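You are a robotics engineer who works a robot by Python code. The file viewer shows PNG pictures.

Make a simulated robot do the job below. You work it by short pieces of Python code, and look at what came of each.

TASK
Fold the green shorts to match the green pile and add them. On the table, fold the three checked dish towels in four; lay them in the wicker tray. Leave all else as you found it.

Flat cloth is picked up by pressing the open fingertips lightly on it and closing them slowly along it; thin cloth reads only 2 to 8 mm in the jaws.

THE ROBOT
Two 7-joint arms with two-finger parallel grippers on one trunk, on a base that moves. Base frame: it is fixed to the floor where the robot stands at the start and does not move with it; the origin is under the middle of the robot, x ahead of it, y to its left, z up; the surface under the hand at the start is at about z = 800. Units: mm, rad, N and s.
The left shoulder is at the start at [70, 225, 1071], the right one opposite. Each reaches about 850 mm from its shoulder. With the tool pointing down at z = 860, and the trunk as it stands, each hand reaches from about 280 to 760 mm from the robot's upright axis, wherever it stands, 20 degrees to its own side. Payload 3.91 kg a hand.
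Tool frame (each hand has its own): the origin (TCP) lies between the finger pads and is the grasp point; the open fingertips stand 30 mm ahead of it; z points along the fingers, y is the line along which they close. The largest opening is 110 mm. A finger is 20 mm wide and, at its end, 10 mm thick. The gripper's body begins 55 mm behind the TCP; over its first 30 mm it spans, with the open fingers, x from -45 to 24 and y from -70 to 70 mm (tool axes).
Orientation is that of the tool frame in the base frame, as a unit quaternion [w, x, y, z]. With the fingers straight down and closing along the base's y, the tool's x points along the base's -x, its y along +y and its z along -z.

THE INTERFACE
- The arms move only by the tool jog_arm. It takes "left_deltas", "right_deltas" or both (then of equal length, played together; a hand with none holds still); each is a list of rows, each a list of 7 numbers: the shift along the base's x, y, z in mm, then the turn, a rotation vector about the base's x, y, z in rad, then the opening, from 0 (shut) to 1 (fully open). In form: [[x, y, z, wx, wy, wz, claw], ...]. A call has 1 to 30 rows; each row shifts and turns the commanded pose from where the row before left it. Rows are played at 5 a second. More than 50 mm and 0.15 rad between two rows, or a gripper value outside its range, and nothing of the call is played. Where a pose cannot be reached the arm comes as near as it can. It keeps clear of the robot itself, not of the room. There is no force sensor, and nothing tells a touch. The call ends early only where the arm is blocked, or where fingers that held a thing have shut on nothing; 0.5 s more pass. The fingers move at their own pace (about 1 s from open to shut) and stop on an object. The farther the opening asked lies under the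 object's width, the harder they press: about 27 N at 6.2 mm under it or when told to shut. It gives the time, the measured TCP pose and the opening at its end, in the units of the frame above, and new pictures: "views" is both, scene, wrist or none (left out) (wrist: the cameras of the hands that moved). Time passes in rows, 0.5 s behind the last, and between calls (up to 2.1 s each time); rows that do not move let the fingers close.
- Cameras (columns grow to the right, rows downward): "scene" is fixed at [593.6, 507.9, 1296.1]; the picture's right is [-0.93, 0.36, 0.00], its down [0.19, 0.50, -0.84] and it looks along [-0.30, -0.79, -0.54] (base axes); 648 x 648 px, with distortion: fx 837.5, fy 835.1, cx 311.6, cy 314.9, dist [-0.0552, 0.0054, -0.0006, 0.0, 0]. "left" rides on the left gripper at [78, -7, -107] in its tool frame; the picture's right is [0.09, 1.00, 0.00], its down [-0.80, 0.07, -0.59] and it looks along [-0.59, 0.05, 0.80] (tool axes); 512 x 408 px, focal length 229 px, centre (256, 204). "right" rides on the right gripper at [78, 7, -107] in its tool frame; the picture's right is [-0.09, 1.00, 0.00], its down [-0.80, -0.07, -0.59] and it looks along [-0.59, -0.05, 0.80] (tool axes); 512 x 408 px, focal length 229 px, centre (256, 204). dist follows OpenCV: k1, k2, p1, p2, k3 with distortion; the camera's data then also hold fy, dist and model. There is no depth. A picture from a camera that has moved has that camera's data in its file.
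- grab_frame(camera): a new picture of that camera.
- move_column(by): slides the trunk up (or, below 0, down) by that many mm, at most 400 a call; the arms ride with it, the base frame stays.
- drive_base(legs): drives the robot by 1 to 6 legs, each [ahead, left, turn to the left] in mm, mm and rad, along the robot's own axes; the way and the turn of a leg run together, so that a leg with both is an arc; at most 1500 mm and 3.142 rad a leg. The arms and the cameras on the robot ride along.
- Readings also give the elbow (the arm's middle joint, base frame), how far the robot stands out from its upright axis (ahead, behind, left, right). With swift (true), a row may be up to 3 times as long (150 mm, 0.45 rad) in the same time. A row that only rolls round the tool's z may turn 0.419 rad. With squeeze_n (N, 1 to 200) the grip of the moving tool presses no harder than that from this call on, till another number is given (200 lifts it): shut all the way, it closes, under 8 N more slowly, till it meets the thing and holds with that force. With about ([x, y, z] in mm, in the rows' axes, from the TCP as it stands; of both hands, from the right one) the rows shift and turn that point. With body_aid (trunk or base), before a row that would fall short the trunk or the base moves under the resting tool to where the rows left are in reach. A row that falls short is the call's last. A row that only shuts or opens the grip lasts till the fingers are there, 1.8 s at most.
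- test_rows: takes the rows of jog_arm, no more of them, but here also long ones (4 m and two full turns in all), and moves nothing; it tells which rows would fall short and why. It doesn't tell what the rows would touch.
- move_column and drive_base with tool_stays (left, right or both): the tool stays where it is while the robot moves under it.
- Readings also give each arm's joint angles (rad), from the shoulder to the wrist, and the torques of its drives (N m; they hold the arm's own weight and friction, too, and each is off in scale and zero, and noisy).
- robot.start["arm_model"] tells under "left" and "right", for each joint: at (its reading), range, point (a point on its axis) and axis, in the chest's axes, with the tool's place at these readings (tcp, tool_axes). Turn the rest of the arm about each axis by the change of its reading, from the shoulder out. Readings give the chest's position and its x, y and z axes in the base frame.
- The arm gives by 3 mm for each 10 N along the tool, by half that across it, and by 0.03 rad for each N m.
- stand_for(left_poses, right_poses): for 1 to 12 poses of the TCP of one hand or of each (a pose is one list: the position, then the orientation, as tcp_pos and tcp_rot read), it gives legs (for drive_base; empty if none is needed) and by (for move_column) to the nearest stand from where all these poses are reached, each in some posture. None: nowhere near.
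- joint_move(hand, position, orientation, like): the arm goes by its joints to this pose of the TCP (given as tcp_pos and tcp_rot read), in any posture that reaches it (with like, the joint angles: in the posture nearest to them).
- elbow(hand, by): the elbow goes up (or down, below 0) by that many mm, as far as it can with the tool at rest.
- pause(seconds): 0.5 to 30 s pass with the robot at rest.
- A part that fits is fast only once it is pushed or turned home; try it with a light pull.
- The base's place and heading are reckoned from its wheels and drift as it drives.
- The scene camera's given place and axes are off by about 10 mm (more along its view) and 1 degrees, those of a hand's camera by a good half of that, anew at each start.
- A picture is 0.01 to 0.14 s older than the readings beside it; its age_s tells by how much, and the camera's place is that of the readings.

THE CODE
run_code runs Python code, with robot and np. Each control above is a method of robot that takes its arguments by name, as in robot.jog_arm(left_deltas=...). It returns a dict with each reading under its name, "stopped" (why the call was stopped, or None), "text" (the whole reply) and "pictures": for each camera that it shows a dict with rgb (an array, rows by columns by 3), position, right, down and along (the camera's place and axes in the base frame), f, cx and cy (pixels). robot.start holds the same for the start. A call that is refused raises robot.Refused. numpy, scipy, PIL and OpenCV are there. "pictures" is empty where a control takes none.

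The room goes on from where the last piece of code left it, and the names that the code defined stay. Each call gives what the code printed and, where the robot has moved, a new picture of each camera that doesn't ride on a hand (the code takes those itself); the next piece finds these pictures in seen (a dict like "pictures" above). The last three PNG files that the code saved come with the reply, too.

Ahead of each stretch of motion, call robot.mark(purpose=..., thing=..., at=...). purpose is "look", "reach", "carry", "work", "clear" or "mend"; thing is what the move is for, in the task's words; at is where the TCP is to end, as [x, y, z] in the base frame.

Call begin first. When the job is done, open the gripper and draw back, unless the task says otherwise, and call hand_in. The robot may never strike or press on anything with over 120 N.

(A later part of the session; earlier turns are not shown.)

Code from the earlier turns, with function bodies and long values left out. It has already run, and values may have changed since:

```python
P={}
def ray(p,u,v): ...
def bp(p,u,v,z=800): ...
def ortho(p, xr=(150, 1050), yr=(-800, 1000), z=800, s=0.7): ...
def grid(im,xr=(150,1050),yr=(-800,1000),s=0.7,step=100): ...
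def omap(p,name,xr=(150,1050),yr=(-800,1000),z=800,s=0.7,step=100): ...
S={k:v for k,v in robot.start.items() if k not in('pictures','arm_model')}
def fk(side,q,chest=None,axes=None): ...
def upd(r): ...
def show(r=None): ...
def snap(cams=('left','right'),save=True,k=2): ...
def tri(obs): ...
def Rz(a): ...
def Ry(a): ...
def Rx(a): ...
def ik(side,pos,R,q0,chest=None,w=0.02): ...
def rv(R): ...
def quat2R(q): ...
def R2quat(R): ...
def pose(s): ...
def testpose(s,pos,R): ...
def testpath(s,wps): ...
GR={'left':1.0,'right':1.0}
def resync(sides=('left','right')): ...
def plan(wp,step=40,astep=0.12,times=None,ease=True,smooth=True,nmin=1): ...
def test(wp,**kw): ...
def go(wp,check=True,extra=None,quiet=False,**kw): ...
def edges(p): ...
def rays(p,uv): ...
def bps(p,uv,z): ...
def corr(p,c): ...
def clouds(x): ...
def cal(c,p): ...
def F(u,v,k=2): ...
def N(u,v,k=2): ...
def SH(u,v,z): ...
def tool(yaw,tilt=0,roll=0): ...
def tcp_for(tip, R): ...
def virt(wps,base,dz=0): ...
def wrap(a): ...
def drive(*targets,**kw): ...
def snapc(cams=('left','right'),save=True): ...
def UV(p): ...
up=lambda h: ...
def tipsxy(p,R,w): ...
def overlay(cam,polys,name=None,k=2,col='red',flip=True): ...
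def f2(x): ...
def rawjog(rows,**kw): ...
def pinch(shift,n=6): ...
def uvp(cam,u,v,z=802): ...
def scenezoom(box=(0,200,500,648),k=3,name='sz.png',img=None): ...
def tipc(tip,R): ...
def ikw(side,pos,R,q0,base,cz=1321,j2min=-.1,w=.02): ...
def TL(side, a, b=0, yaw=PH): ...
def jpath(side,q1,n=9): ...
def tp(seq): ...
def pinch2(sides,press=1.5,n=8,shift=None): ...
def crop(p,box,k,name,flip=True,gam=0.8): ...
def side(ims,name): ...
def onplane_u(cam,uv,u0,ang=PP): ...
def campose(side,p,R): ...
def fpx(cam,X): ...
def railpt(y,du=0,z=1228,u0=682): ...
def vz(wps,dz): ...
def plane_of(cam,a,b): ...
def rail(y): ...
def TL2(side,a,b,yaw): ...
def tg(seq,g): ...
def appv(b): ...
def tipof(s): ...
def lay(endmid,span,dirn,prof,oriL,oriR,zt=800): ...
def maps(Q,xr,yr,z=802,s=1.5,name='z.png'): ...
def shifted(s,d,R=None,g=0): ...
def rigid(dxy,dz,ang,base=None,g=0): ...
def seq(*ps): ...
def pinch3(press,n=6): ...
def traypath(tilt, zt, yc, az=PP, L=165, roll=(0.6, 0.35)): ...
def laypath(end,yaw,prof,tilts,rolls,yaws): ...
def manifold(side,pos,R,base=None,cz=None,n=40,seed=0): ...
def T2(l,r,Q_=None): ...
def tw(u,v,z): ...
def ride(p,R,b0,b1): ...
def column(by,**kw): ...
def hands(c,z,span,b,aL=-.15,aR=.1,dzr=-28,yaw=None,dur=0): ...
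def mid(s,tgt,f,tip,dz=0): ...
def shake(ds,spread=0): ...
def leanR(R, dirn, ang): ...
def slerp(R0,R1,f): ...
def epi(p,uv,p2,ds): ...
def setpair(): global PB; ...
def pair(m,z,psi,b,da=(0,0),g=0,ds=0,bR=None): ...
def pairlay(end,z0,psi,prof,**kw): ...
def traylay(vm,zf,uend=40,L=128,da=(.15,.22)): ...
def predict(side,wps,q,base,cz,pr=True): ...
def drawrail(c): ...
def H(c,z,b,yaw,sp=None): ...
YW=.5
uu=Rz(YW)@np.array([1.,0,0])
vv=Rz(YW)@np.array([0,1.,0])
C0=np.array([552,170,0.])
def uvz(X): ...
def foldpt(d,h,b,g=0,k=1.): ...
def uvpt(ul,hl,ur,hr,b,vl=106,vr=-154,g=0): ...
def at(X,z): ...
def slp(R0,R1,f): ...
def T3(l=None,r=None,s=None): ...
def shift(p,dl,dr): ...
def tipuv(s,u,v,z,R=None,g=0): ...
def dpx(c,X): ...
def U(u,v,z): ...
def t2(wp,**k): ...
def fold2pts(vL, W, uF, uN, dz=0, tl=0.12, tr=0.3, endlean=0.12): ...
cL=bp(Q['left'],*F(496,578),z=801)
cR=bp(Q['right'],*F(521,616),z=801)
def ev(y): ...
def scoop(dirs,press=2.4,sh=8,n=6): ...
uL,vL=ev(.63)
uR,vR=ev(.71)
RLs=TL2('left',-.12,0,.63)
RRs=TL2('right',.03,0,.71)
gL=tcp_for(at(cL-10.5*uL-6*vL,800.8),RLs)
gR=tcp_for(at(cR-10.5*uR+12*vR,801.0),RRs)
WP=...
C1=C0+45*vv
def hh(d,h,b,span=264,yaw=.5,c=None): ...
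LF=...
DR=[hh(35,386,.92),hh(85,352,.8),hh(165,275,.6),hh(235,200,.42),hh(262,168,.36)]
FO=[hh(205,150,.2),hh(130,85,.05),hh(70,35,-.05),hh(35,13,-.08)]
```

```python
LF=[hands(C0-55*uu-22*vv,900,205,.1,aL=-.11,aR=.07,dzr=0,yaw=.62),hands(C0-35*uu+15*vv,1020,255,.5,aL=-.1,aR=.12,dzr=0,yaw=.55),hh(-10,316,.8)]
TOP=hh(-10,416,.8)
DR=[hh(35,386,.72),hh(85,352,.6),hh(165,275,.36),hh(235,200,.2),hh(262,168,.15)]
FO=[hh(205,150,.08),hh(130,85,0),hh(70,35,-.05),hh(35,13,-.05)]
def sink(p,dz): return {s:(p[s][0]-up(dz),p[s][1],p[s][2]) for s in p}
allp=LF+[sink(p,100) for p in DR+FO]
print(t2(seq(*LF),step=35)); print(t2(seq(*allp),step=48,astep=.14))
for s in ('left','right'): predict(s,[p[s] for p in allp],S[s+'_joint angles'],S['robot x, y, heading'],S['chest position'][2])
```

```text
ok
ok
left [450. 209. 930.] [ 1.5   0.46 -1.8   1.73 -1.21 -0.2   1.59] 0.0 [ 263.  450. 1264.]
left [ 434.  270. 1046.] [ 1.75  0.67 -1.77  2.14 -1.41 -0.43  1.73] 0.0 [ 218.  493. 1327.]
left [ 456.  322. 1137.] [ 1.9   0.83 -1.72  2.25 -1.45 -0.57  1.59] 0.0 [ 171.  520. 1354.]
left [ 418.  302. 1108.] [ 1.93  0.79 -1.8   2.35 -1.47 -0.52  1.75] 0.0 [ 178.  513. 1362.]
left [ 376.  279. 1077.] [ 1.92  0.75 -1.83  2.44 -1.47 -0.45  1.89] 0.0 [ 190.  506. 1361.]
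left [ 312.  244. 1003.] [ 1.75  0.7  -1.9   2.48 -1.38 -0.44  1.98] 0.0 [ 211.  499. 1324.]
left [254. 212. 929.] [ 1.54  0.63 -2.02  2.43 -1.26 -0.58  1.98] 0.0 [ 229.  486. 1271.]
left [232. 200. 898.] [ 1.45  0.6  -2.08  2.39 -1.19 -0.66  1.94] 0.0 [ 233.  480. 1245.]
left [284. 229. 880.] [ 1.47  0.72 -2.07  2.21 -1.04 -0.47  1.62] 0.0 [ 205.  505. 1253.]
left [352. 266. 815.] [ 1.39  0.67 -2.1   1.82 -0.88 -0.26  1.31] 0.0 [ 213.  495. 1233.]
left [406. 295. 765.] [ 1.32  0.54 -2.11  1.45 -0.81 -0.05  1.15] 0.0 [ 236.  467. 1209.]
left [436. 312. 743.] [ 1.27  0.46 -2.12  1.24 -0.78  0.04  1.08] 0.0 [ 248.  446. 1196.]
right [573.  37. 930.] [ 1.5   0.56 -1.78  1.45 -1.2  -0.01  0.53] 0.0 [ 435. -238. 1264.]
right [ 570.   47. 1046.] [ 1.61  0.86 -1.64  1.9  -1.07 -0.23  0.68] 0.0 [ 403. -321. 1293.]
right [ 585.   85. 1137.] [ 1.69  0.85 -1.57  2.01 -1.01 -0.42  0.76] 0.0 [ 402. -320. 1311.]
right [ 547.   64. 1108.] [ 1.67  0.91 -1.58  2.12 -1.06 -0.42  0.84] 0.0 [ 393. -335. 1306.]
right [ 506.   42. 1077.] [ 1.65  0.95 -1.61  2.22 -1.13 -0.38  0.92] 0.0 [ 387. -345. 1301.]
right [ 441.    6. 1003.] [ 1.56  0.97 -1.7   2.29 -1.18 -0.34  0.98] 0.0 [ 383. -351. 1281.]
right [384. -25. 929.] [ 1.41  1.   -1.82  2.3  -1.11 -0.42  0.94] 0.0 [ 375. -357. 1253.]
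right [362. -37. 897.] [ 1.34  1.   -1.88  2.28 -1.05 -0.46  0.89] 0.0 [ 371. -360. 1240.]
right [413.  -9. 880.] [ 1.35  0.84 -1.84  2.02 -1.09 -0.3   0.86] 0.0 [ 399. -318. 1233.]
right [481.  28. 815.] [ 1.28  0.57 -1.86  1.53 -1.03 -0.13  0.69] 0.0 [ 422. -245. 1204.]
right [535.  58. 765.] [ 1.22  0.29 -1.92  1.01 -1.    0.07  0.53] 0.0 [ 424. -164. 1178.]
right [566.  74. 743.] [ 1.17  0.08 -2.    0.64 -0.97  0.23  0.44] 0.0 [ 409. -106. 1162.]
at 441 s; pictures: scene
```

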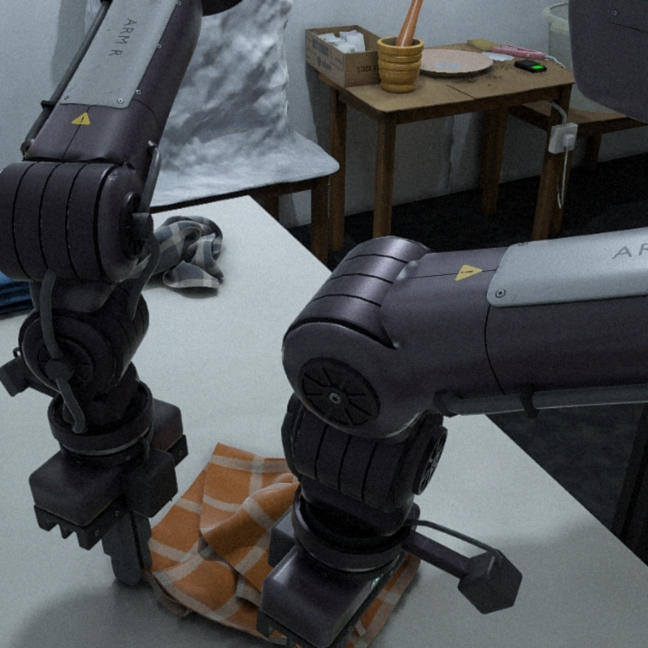

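```python
C1=C0+40*vv
def hh(d,h,b,span=264,yaw=.5,c=None): return hands((C1 if c is None else c)-d*uu,800+h,span,b,aL=-.04,aR=.12,dzr=0,yaw=yaw)
LF=[hands(C0-55*uu-22*vv,900,205,.1,aL=-.1,aR=.07,dzr=0,yaw=.62),hands(C0-35*uu+15*vv,1020,252,.5,aL=-.06,aR=.12,dzr=0,yaw=.55),hh(-10,320,.8,span=262)]
robot.mark(purpose='mend',thing='orange checked dish towel',at=[float(x) for x in LF[-1]['left'][0]+up(100)])
go(seq(*LF),step=32); print(S['left_elbow'] if 'left_elbow' in S else [k for k in S])
column(100)
Q=snapc(('left','right','scene'))
```

```text
left 12 rows; at [ 459.   317.5 1141.2] err [-0.3  1.9  0.3] rot [-0.002 -0.001  0.003] w 2.0 q [2.314, 0.621, -2.135, 2.267, -1.262, -0.401, 1.792]
right 12 rows; at [ 587.7   80.7 1140.6] err [ 0.3 -0.8 -0.2] rot [0.001 0.01  0.003] w 2.8 q [1.726, 0.871, -1.581, 2.03, -1.012, -0.396, 0.78]
[175.0, 471.0, 1450.0]
chest [24.9, 31.1, 1385.6] stopped None [('left', array([-0.3,  1.4, -0.6])), ('right', array([ 0.4, -1.8, -1.2]))]
at 449 s; pictures: scene, left.png, right.png, scene.png
```

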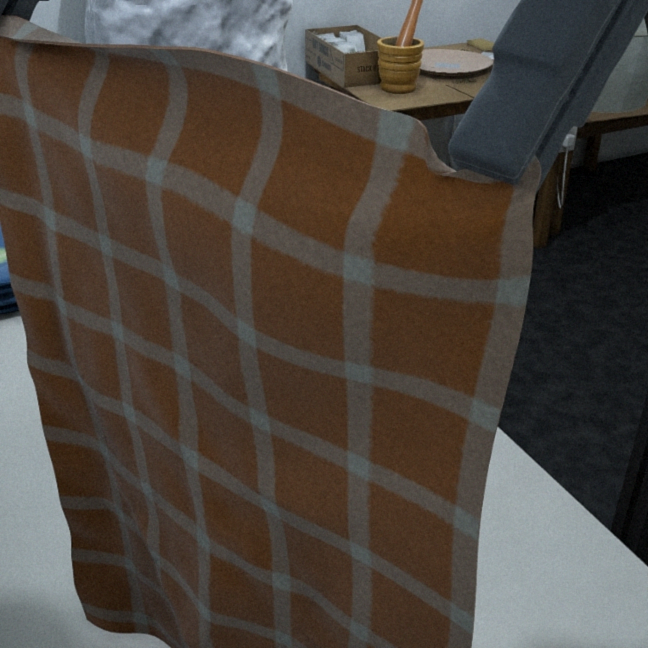

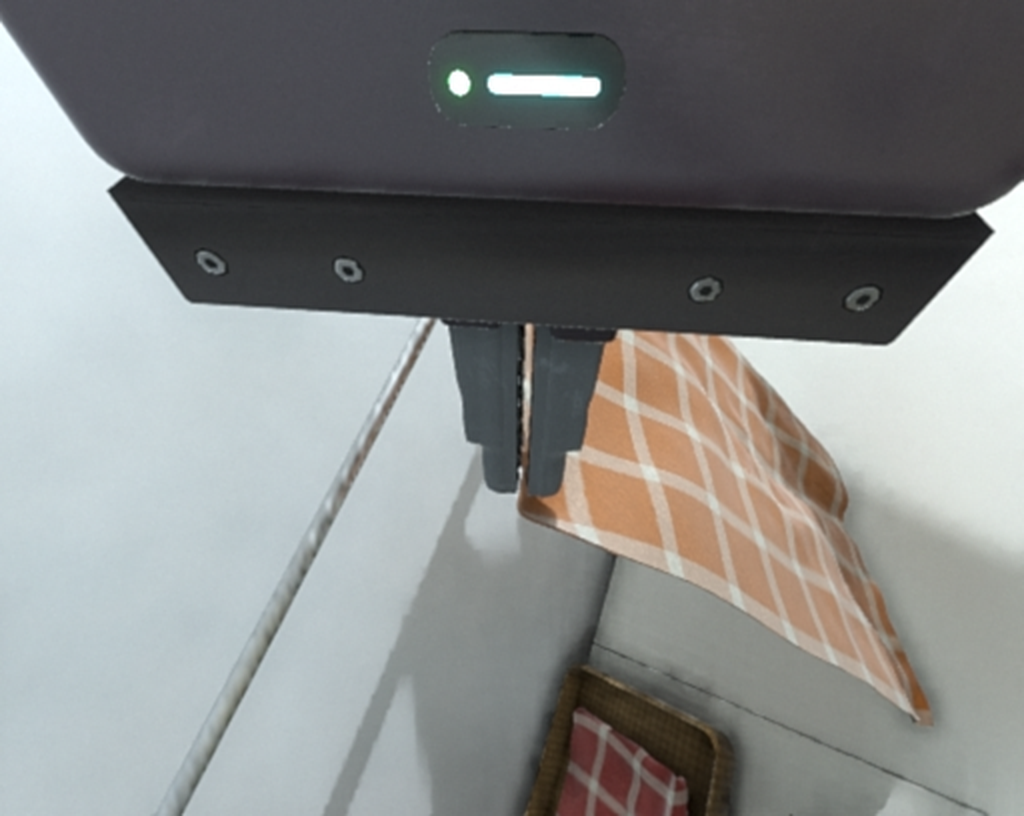

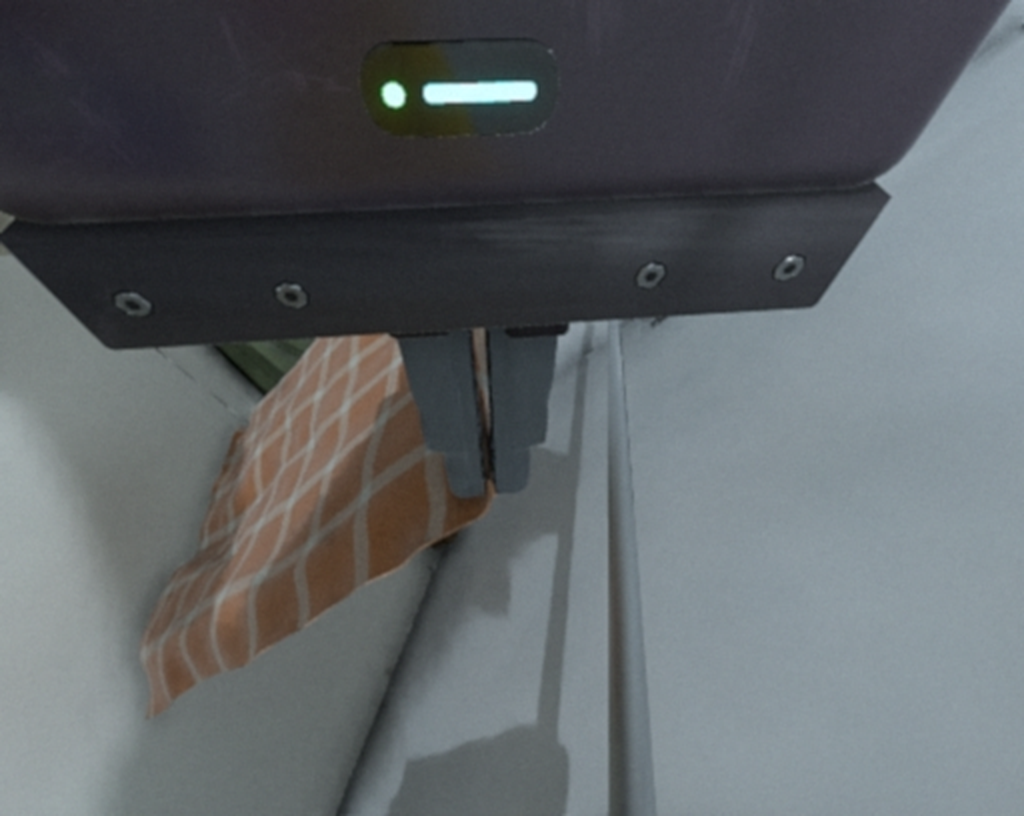

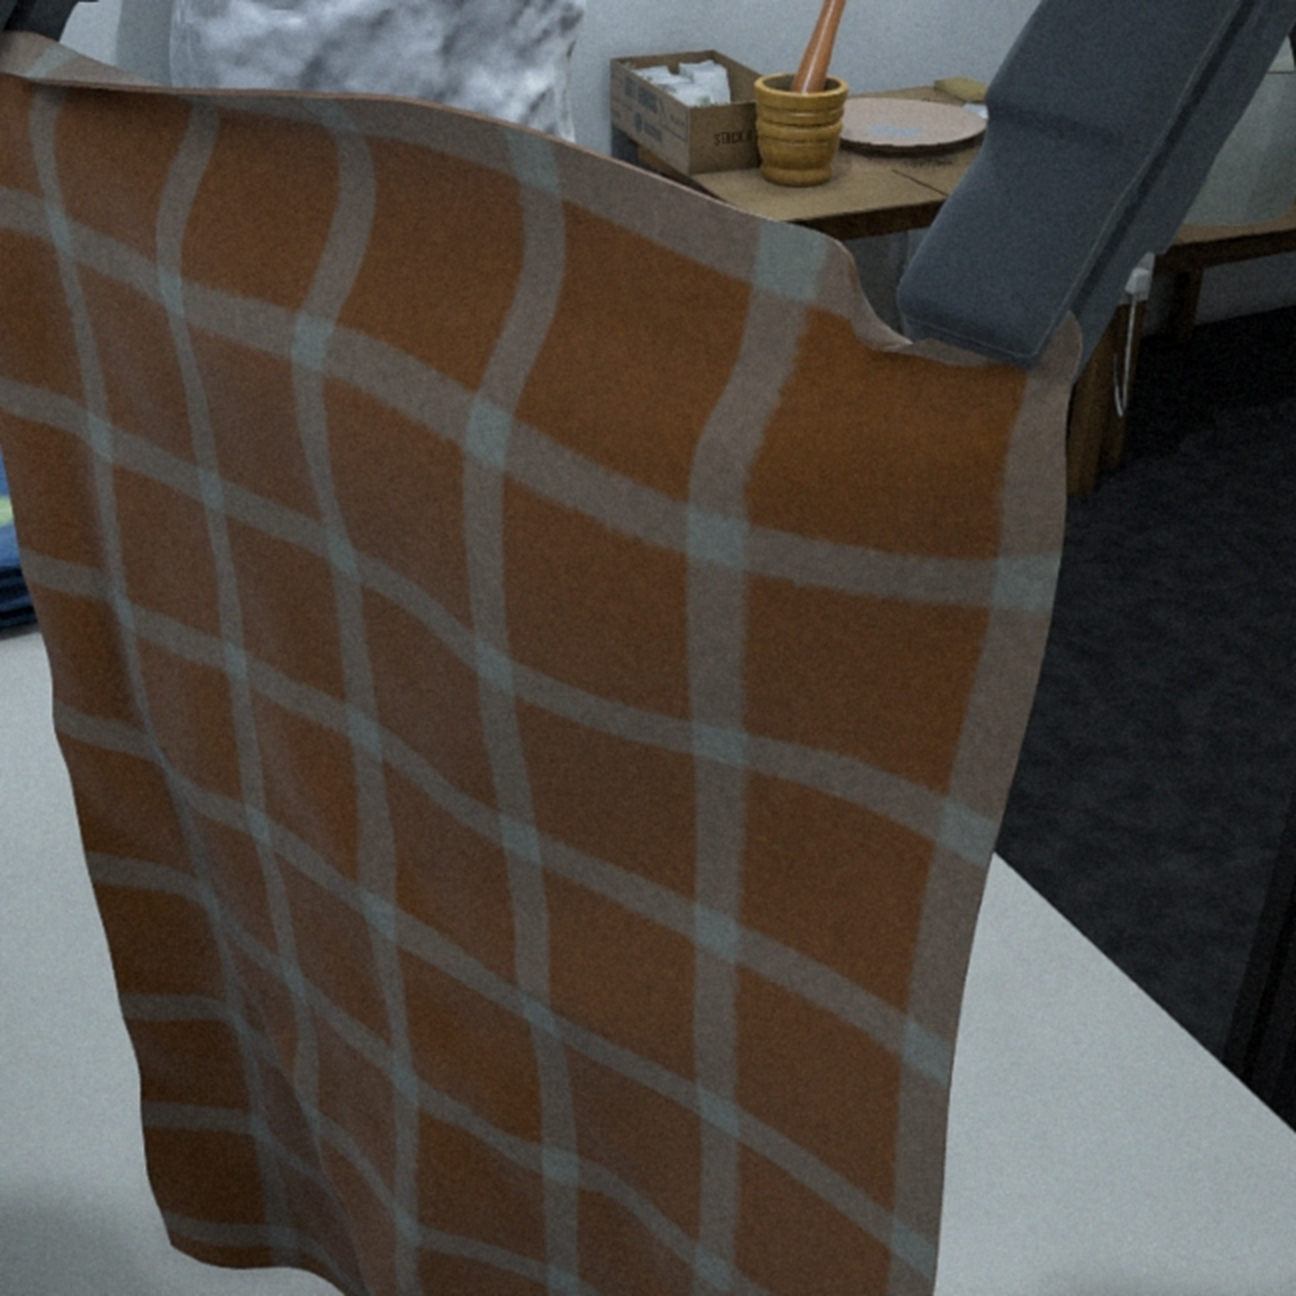

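```python
Q=snapc(('left','right','scene'),save=False)
for k in [dict(r=(148,718),s=(172,1246)),dict(l=(930,722),r=(240,432)),dict(l=(846,512),r=(148,718))]:
    X,e=T3(**k); print(uvz(X),e)
print(uvz(tipof('left')),uvz(tipof('right')))
crop(P['left'],(760,420,980,760),3,'a.png',gam=.6); crop(P['right'],(100,400,320,760),3,'b.png',gam=.6)
```

```text
[ 24. -88. 828.] 0.4
[  1. 193. 822.] 6.8
[ 42. -53. 652.] 10.8
[  10.  171. 1220.] [  10.  -91. 1220.]
at 450 s; pictures: a.png, b.png
```

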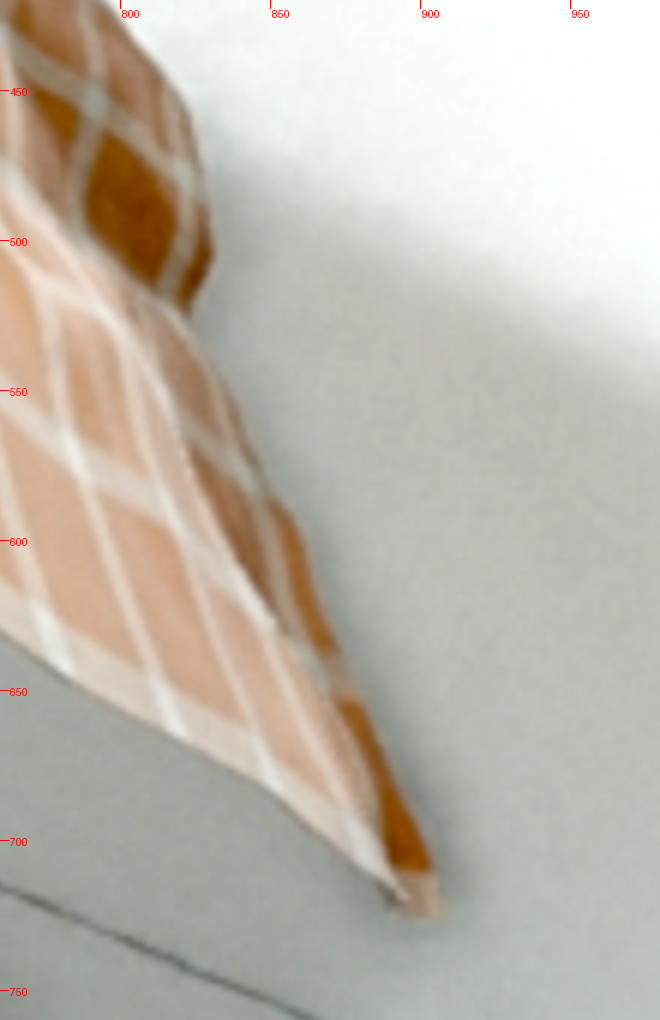

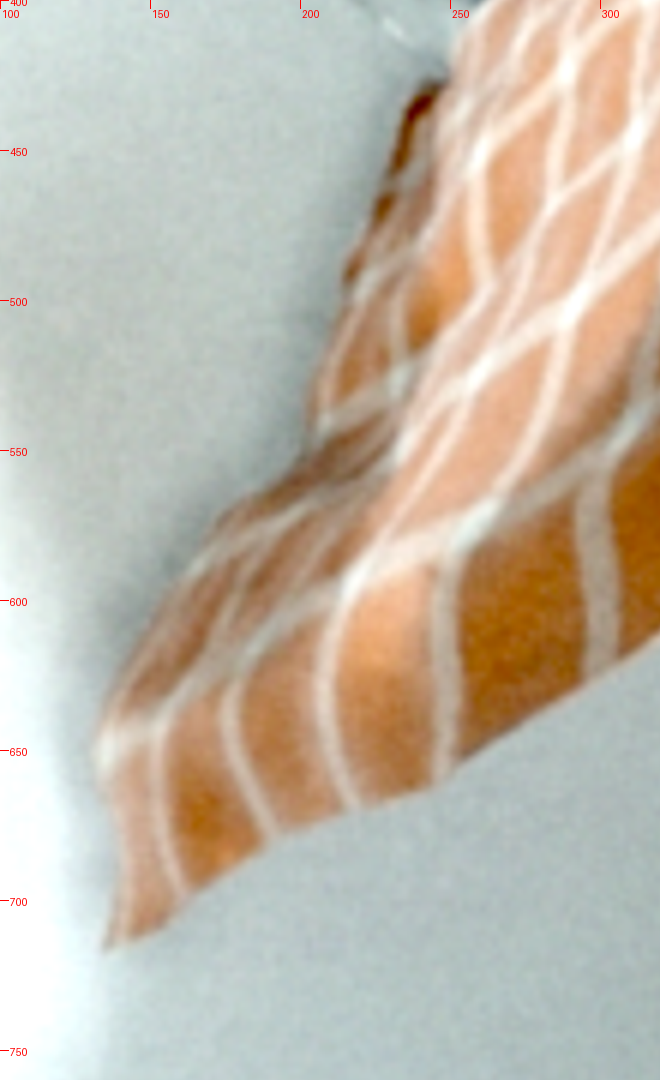

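```python
DR=[hh(30,396,.75,263),hh(100,370,.66,263),hh(158,326,.52,263),hh(205,266,.34,263),hh(250,205,.2,263)]
t=t2(seq(*DR),step=28); print(t)
if t=='ok':
    robot.mark(purpose='work',thing='orange checked dish towel',at=[float(x) for x in DR[-1]['left'][0]])
    go(seq(*DR),step=28); Q=snapc(('left','right','scene'))
```

```text
13 rows: left hand would fall short: row 6, 7 (row 6: joint 4, 5 at its end (1 is at the shoulder); short by 27.0 mm and 0.052 rad; another posture of the arm reaches the last pose; with body_aid the robot looks for a place from w
at 450 s; pictures: scene
```

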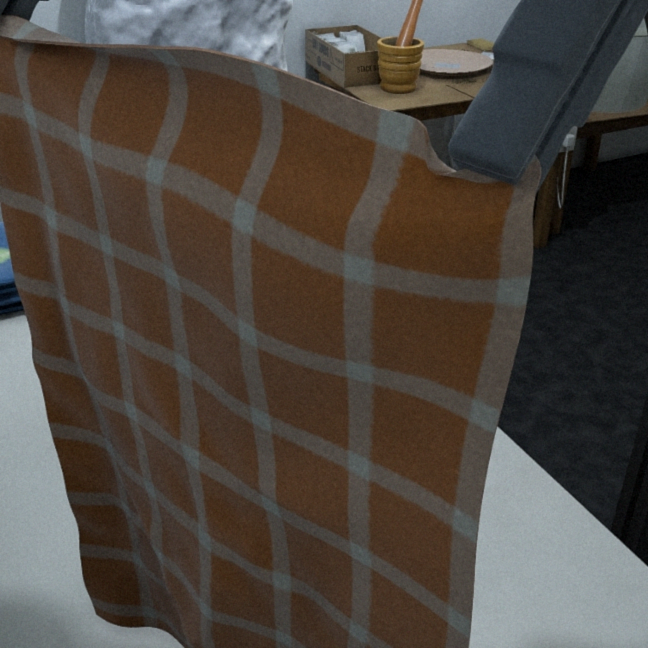

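```python
def hh(d,h,b,span=263,yaw=.5,c=None,aL=-.04): return hands((C1 if c is None else c)-d*uu,800+h,span,b,aL=aL,aR=.12,dzr=0,yaw=yaw)
for bs in [(.7,.55,.4,.27,.15),(.7,.5,.33,.22,.12),(.72,.58,.45,.3,.17)]:
  for aL in (-.04,-.15):
    DR=[hh(d,h,b,aL=a) for (d,h),b,a in zip([(30,396),(100,370),(158,324),(205,266),(250,205)],bs,(-.06,aL,aL,aL,-.06))]
    print(bs,aL,t2(seq(*DR),step=28)[:120])
```

```text
(0.7, 0.55, 0.4, 0.27, 0.15) -0.04 ok
(0.7, 0.55, 0.4, 0.27, 0.15) -0.15 13 rows: left hand would fall short: row 6, 7, 8 (row 6: joint 4, 5 at its end (1 is at the shoulder); short by 27.0 mm 
(0.7, 0.5, 0.33, 0.22, 0.12) -0.04 ok
(0.7, 0.5, 0.33, 0.22, 0.12) -0.15 13 rows: left hand would fall short: row 7, 8 (row 7: joint 4, 5 at its end (1 is at the shoulder); short by 10.0 mm and
(0.72, 0.58, 0.45, 0.3, 0.17) -0.04 13 rows: left hand would fall short: row 7 (row 7: joint 4, 5 at its end (1 is at the shoulder); short by 19.0 mm and 0.
(0.72, 0.58, 0.45, 0.3, 0.17) -0.15 13 rows: left hand would fall short: row 5, 6, 7, 8 (row 5: joint 4, 5 at its end (1 is at the shoulder); short by 9.0 m
at 450 s; pictures: scene
```

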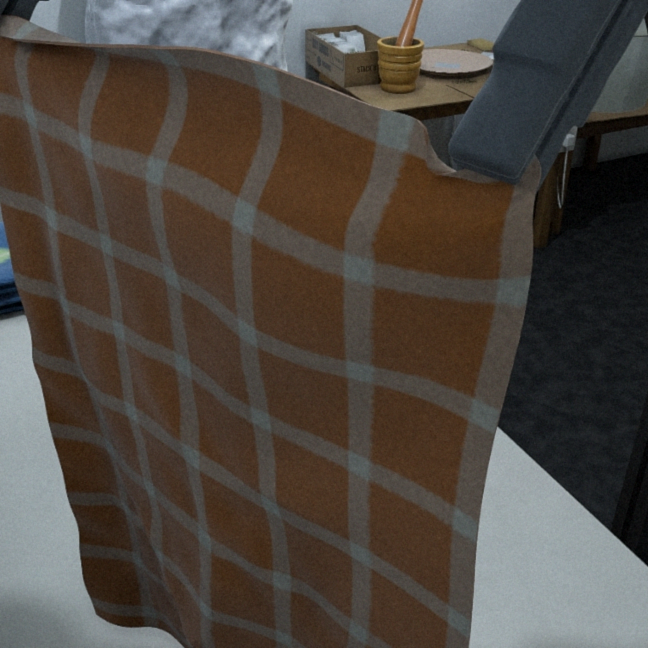

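```python
DR=[hh(d,h,b) for (d,h),b in zip([(30,396),(100,370),(158,324),(205,266),(250,205)],(.7,.52,.36,.24,.13))]
robot.mark(purpose='work',thing='orange checked dish towel',at=[float(x) for x in DR[-1]['left'][0]])
go(seq(*DR),step=28); print(S['left_elbow']); Q=snapc(('left','right','scene'))
```

```text
left 13 rows; at [ 245.7  201.7 1035.3] err [-0.7  1.9  0.6] rot [-0.004 -0.004  0.002] w 2.0 q [1.744, 0.449, -2.149, 2.45, -1.152, -0.41, 2.143]
right 13 rows; at [ 374.3  -36.5 1034.3] err [-0.5 -1.3 -0.2] rot [0.005 0.006 0.001] w 2.8 q [1.461, 1.016, -1.84, 2.33, -1.157, -0.337, 0.984]
[265.0, 448.0, 1423.0]
at 453 s; pictures: scene, left.png, right.png, scene.png
```

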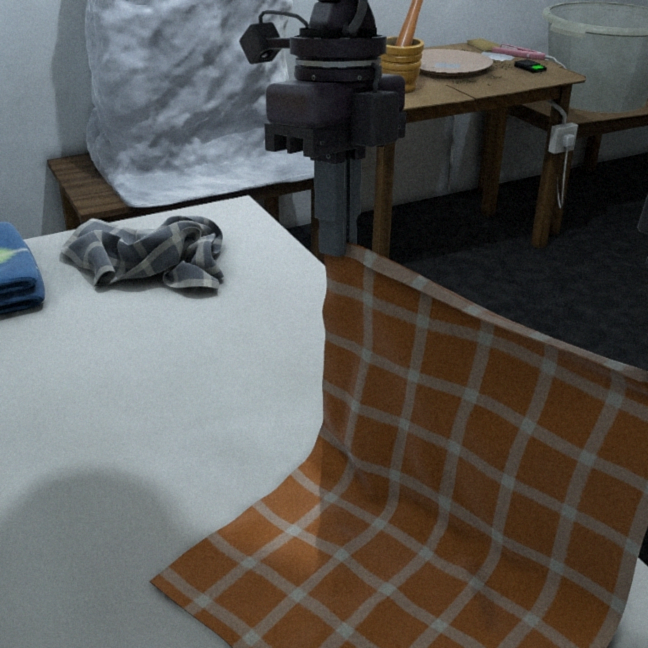

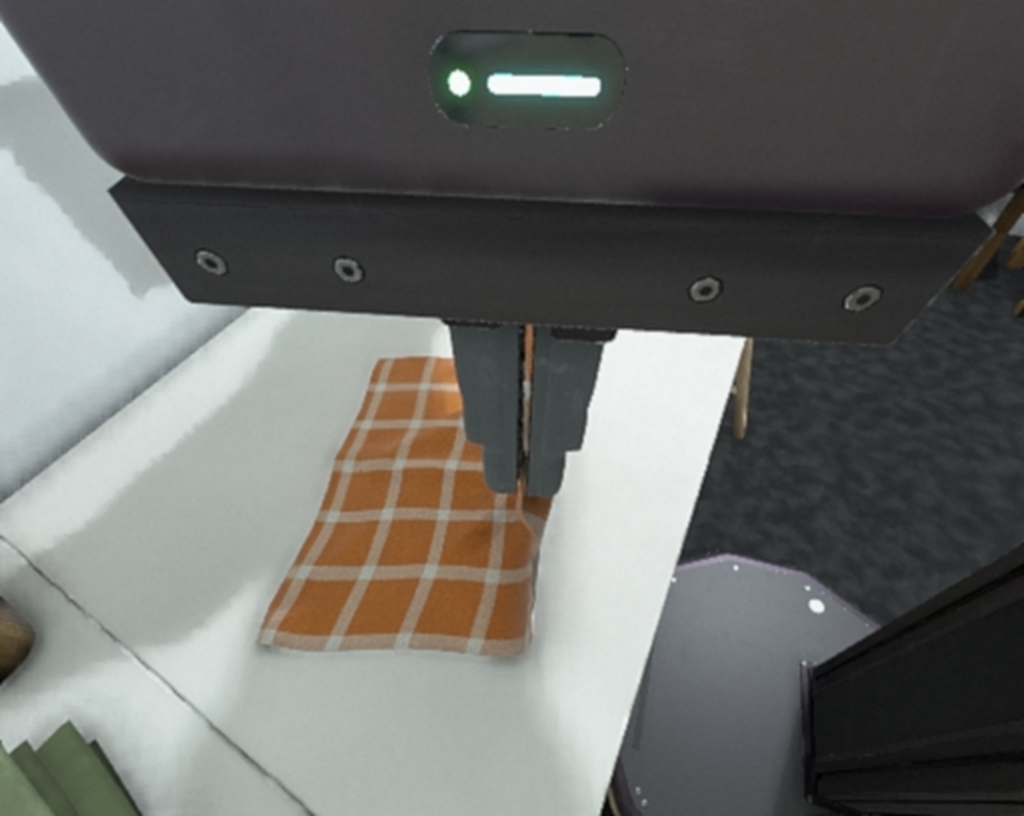

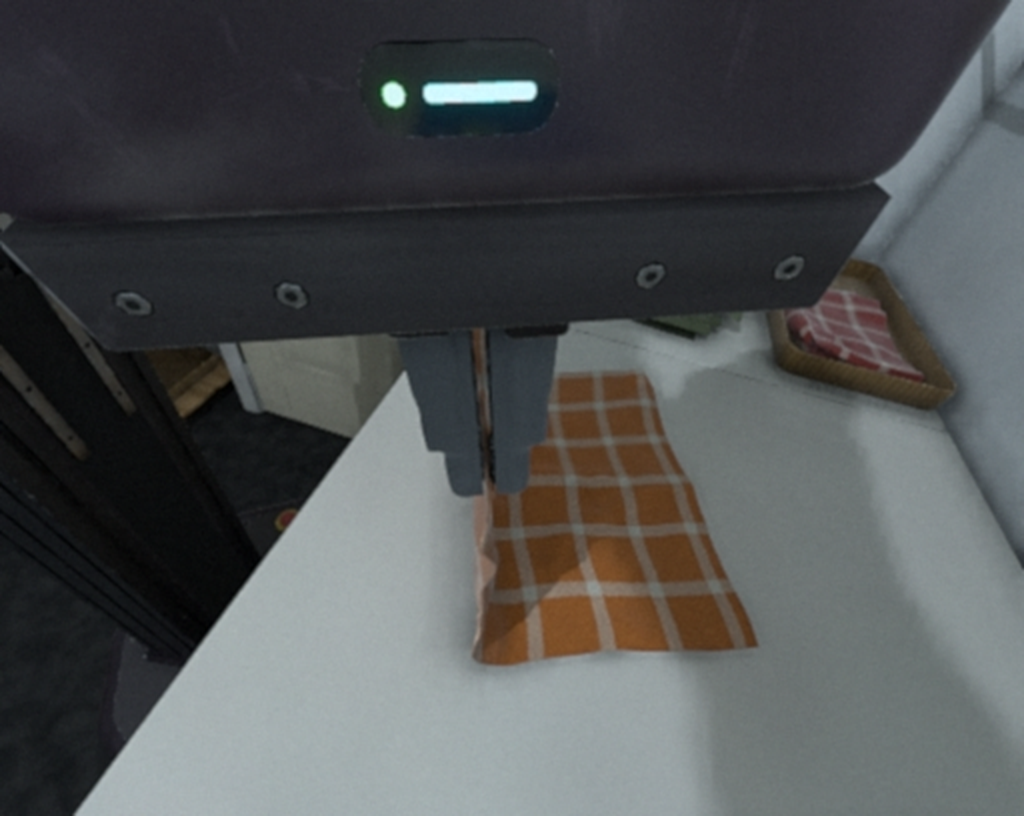

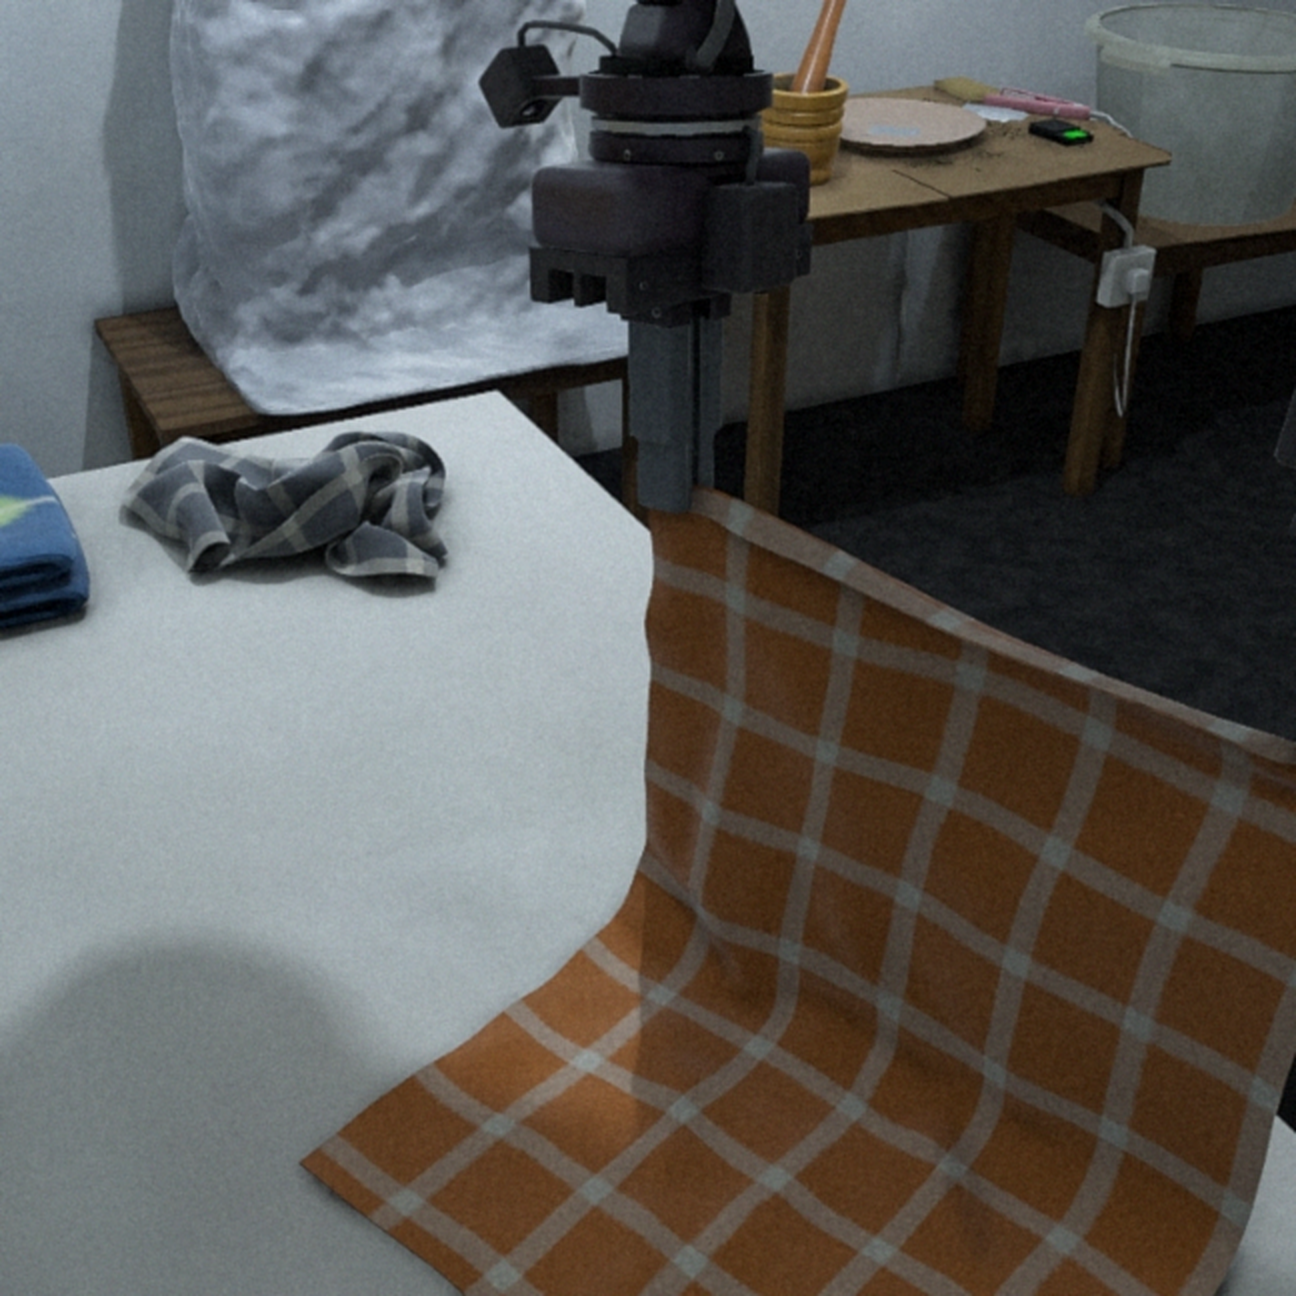

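```python
for n,px in [('L corner',(257,643)),('L s9',(270,638)),('L s8',(335,641)),('L s7',(403,641)),('L s6',(477,645))]: print(n,uvz(bp(Q['left'],*F(*px),z=801.5)))
for n,px in [('R corner',(758,646)),('R s9',(737,645)),('R s8',(675,647)),('R s7',(608,648)),('R s6',(535,657))]: print(n,uvz(bp(Q['right'],*F(*px),z=801.5)))
print(uvz(T2((257,643),(645,373))[0]),uvz(T2((378,359),(758,646))[0]))
print(uvz(tipof('left')),uvz(tipof('right')))
crop(P['left'],(230,480,580,680),3,'a.png'); scenezoom((290,220,420,330),8,'b.png',img=P['scene'])
```

```text
L corner [-34. 197. 802.]
L s9 [-42. 193. 802.]
L s8 [-93. 192. 802.]
L s7 [-142.  188.  802.]
L s6 [-195.  187.  802.]
R corner [-39. -99. 802.]
R s9 [-55. -97. 802.]
R s8 [-101.  -96.  802.]
R s7 [-150.  -94.  802.]
R s6 [-201.  -96.  802.]
[-31. 197. 798.] [-36. -98. 798.]
[-250.  172. 1005.] [-250.  -91. 1005.]
at 453 s; pictures: a.png, b.png
```

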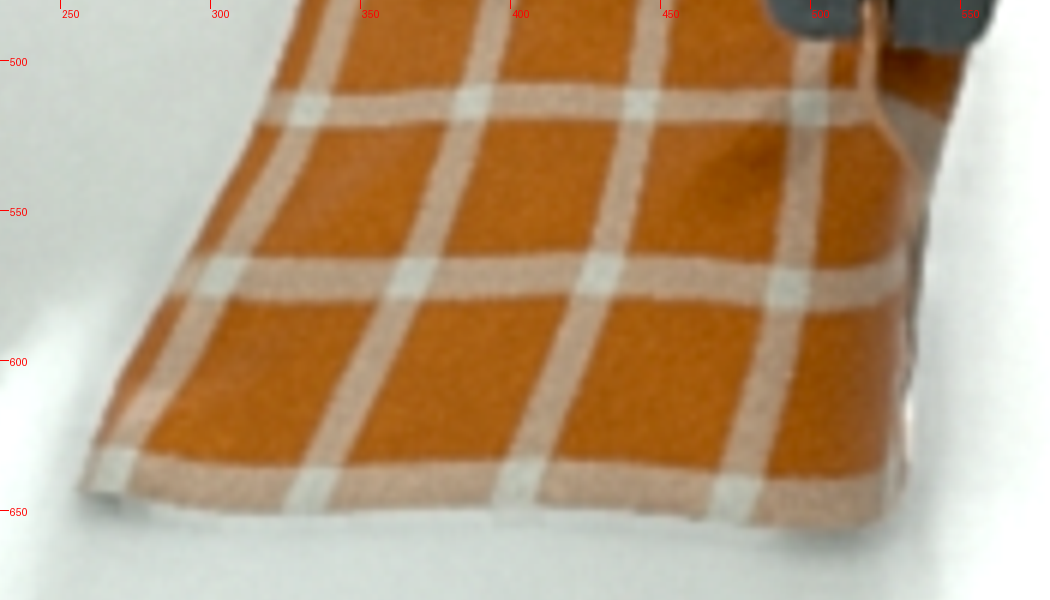

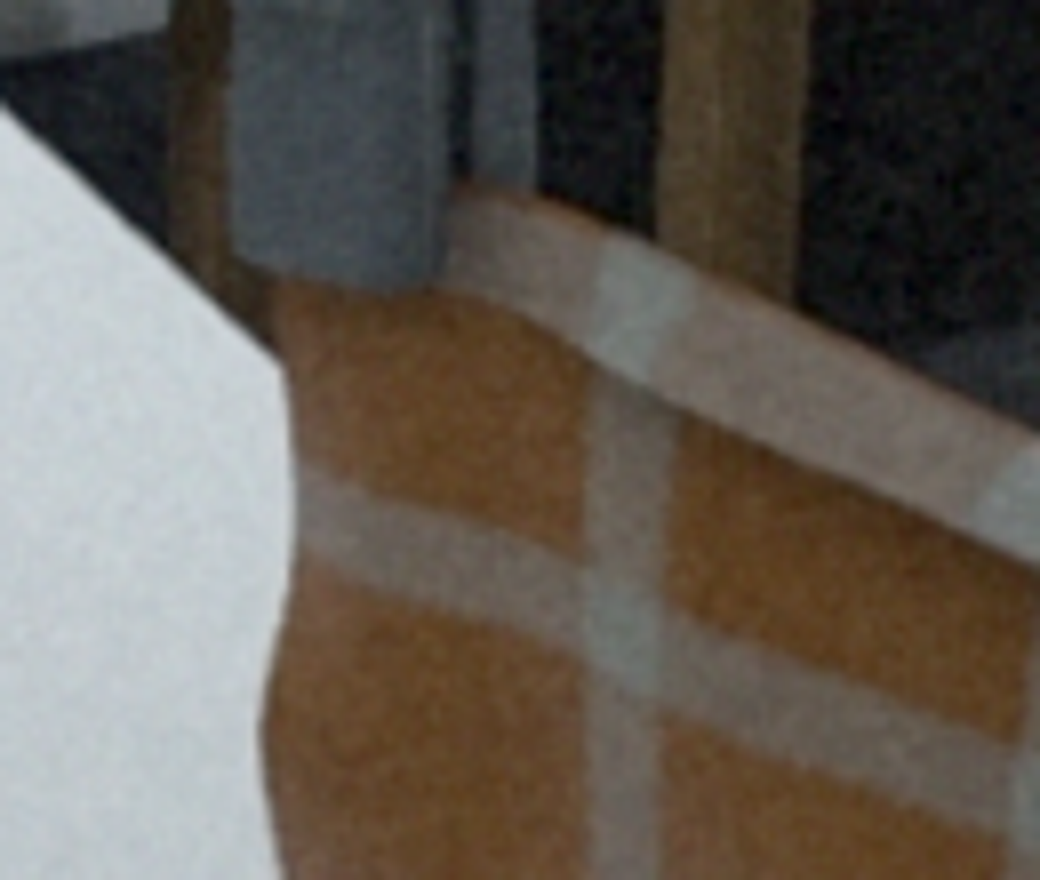

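```python
def uvpt(ul,hl,ur,hr,b,vl=178,vr=-86,g=0,aL=-.04):
    RL=TL2('left',aL,b,YW); RR=TL2('right',.12,b,YW)
    return {'left':(tipc(U(ul,vl,800+hl),RL),RL,g),'right':(tipc(U(ur,vr,800+hr),RR),RR,g)}
F4=[uvpt(-277,166,-282,166,.1,vl=175,vr=-89),uvpt(-238,146,-243,146,.07),uvpt(-158,108,-163,108,.02),uvpt(-92,52,-97,52,-.04)]
t=t2(seq(*F4,uvpt(-48,13,-53,13,-.06)),step=25); print(t)
if t=='ok':
    robot.mark(purpose='work',thing='orange checked dish towel',at=[float(x) for x in uvpt(-48,13,-53,13,-.06)['left'][0]])
    go(seq(*F4),step=25); print(S['left_elbow']); Q=snapc(('left','right','scene'))
```

```text
ok
left 12 rows; at [385.5 285.7 882.4] err [-0.9  2.   0.4] rot [ 0.001 -0.    -0.001] w 2.0 q [1.377, 0.557, -2.138, 1.602, -0.874, -0.138, 1.265]
right 12 rows; at [511.1  44.9 880.8] err [ 0.2 -0.5 -1. ] rot [0.003 0.006 0.001] w 2.8 q [1.239, 0.426, -1.887, 1.271, -1.009, -0.035, 0.609]
[239.0, 471.0, 1325.0]
at 457 s; pictures: scene, left.png, right.png, scene.png
```

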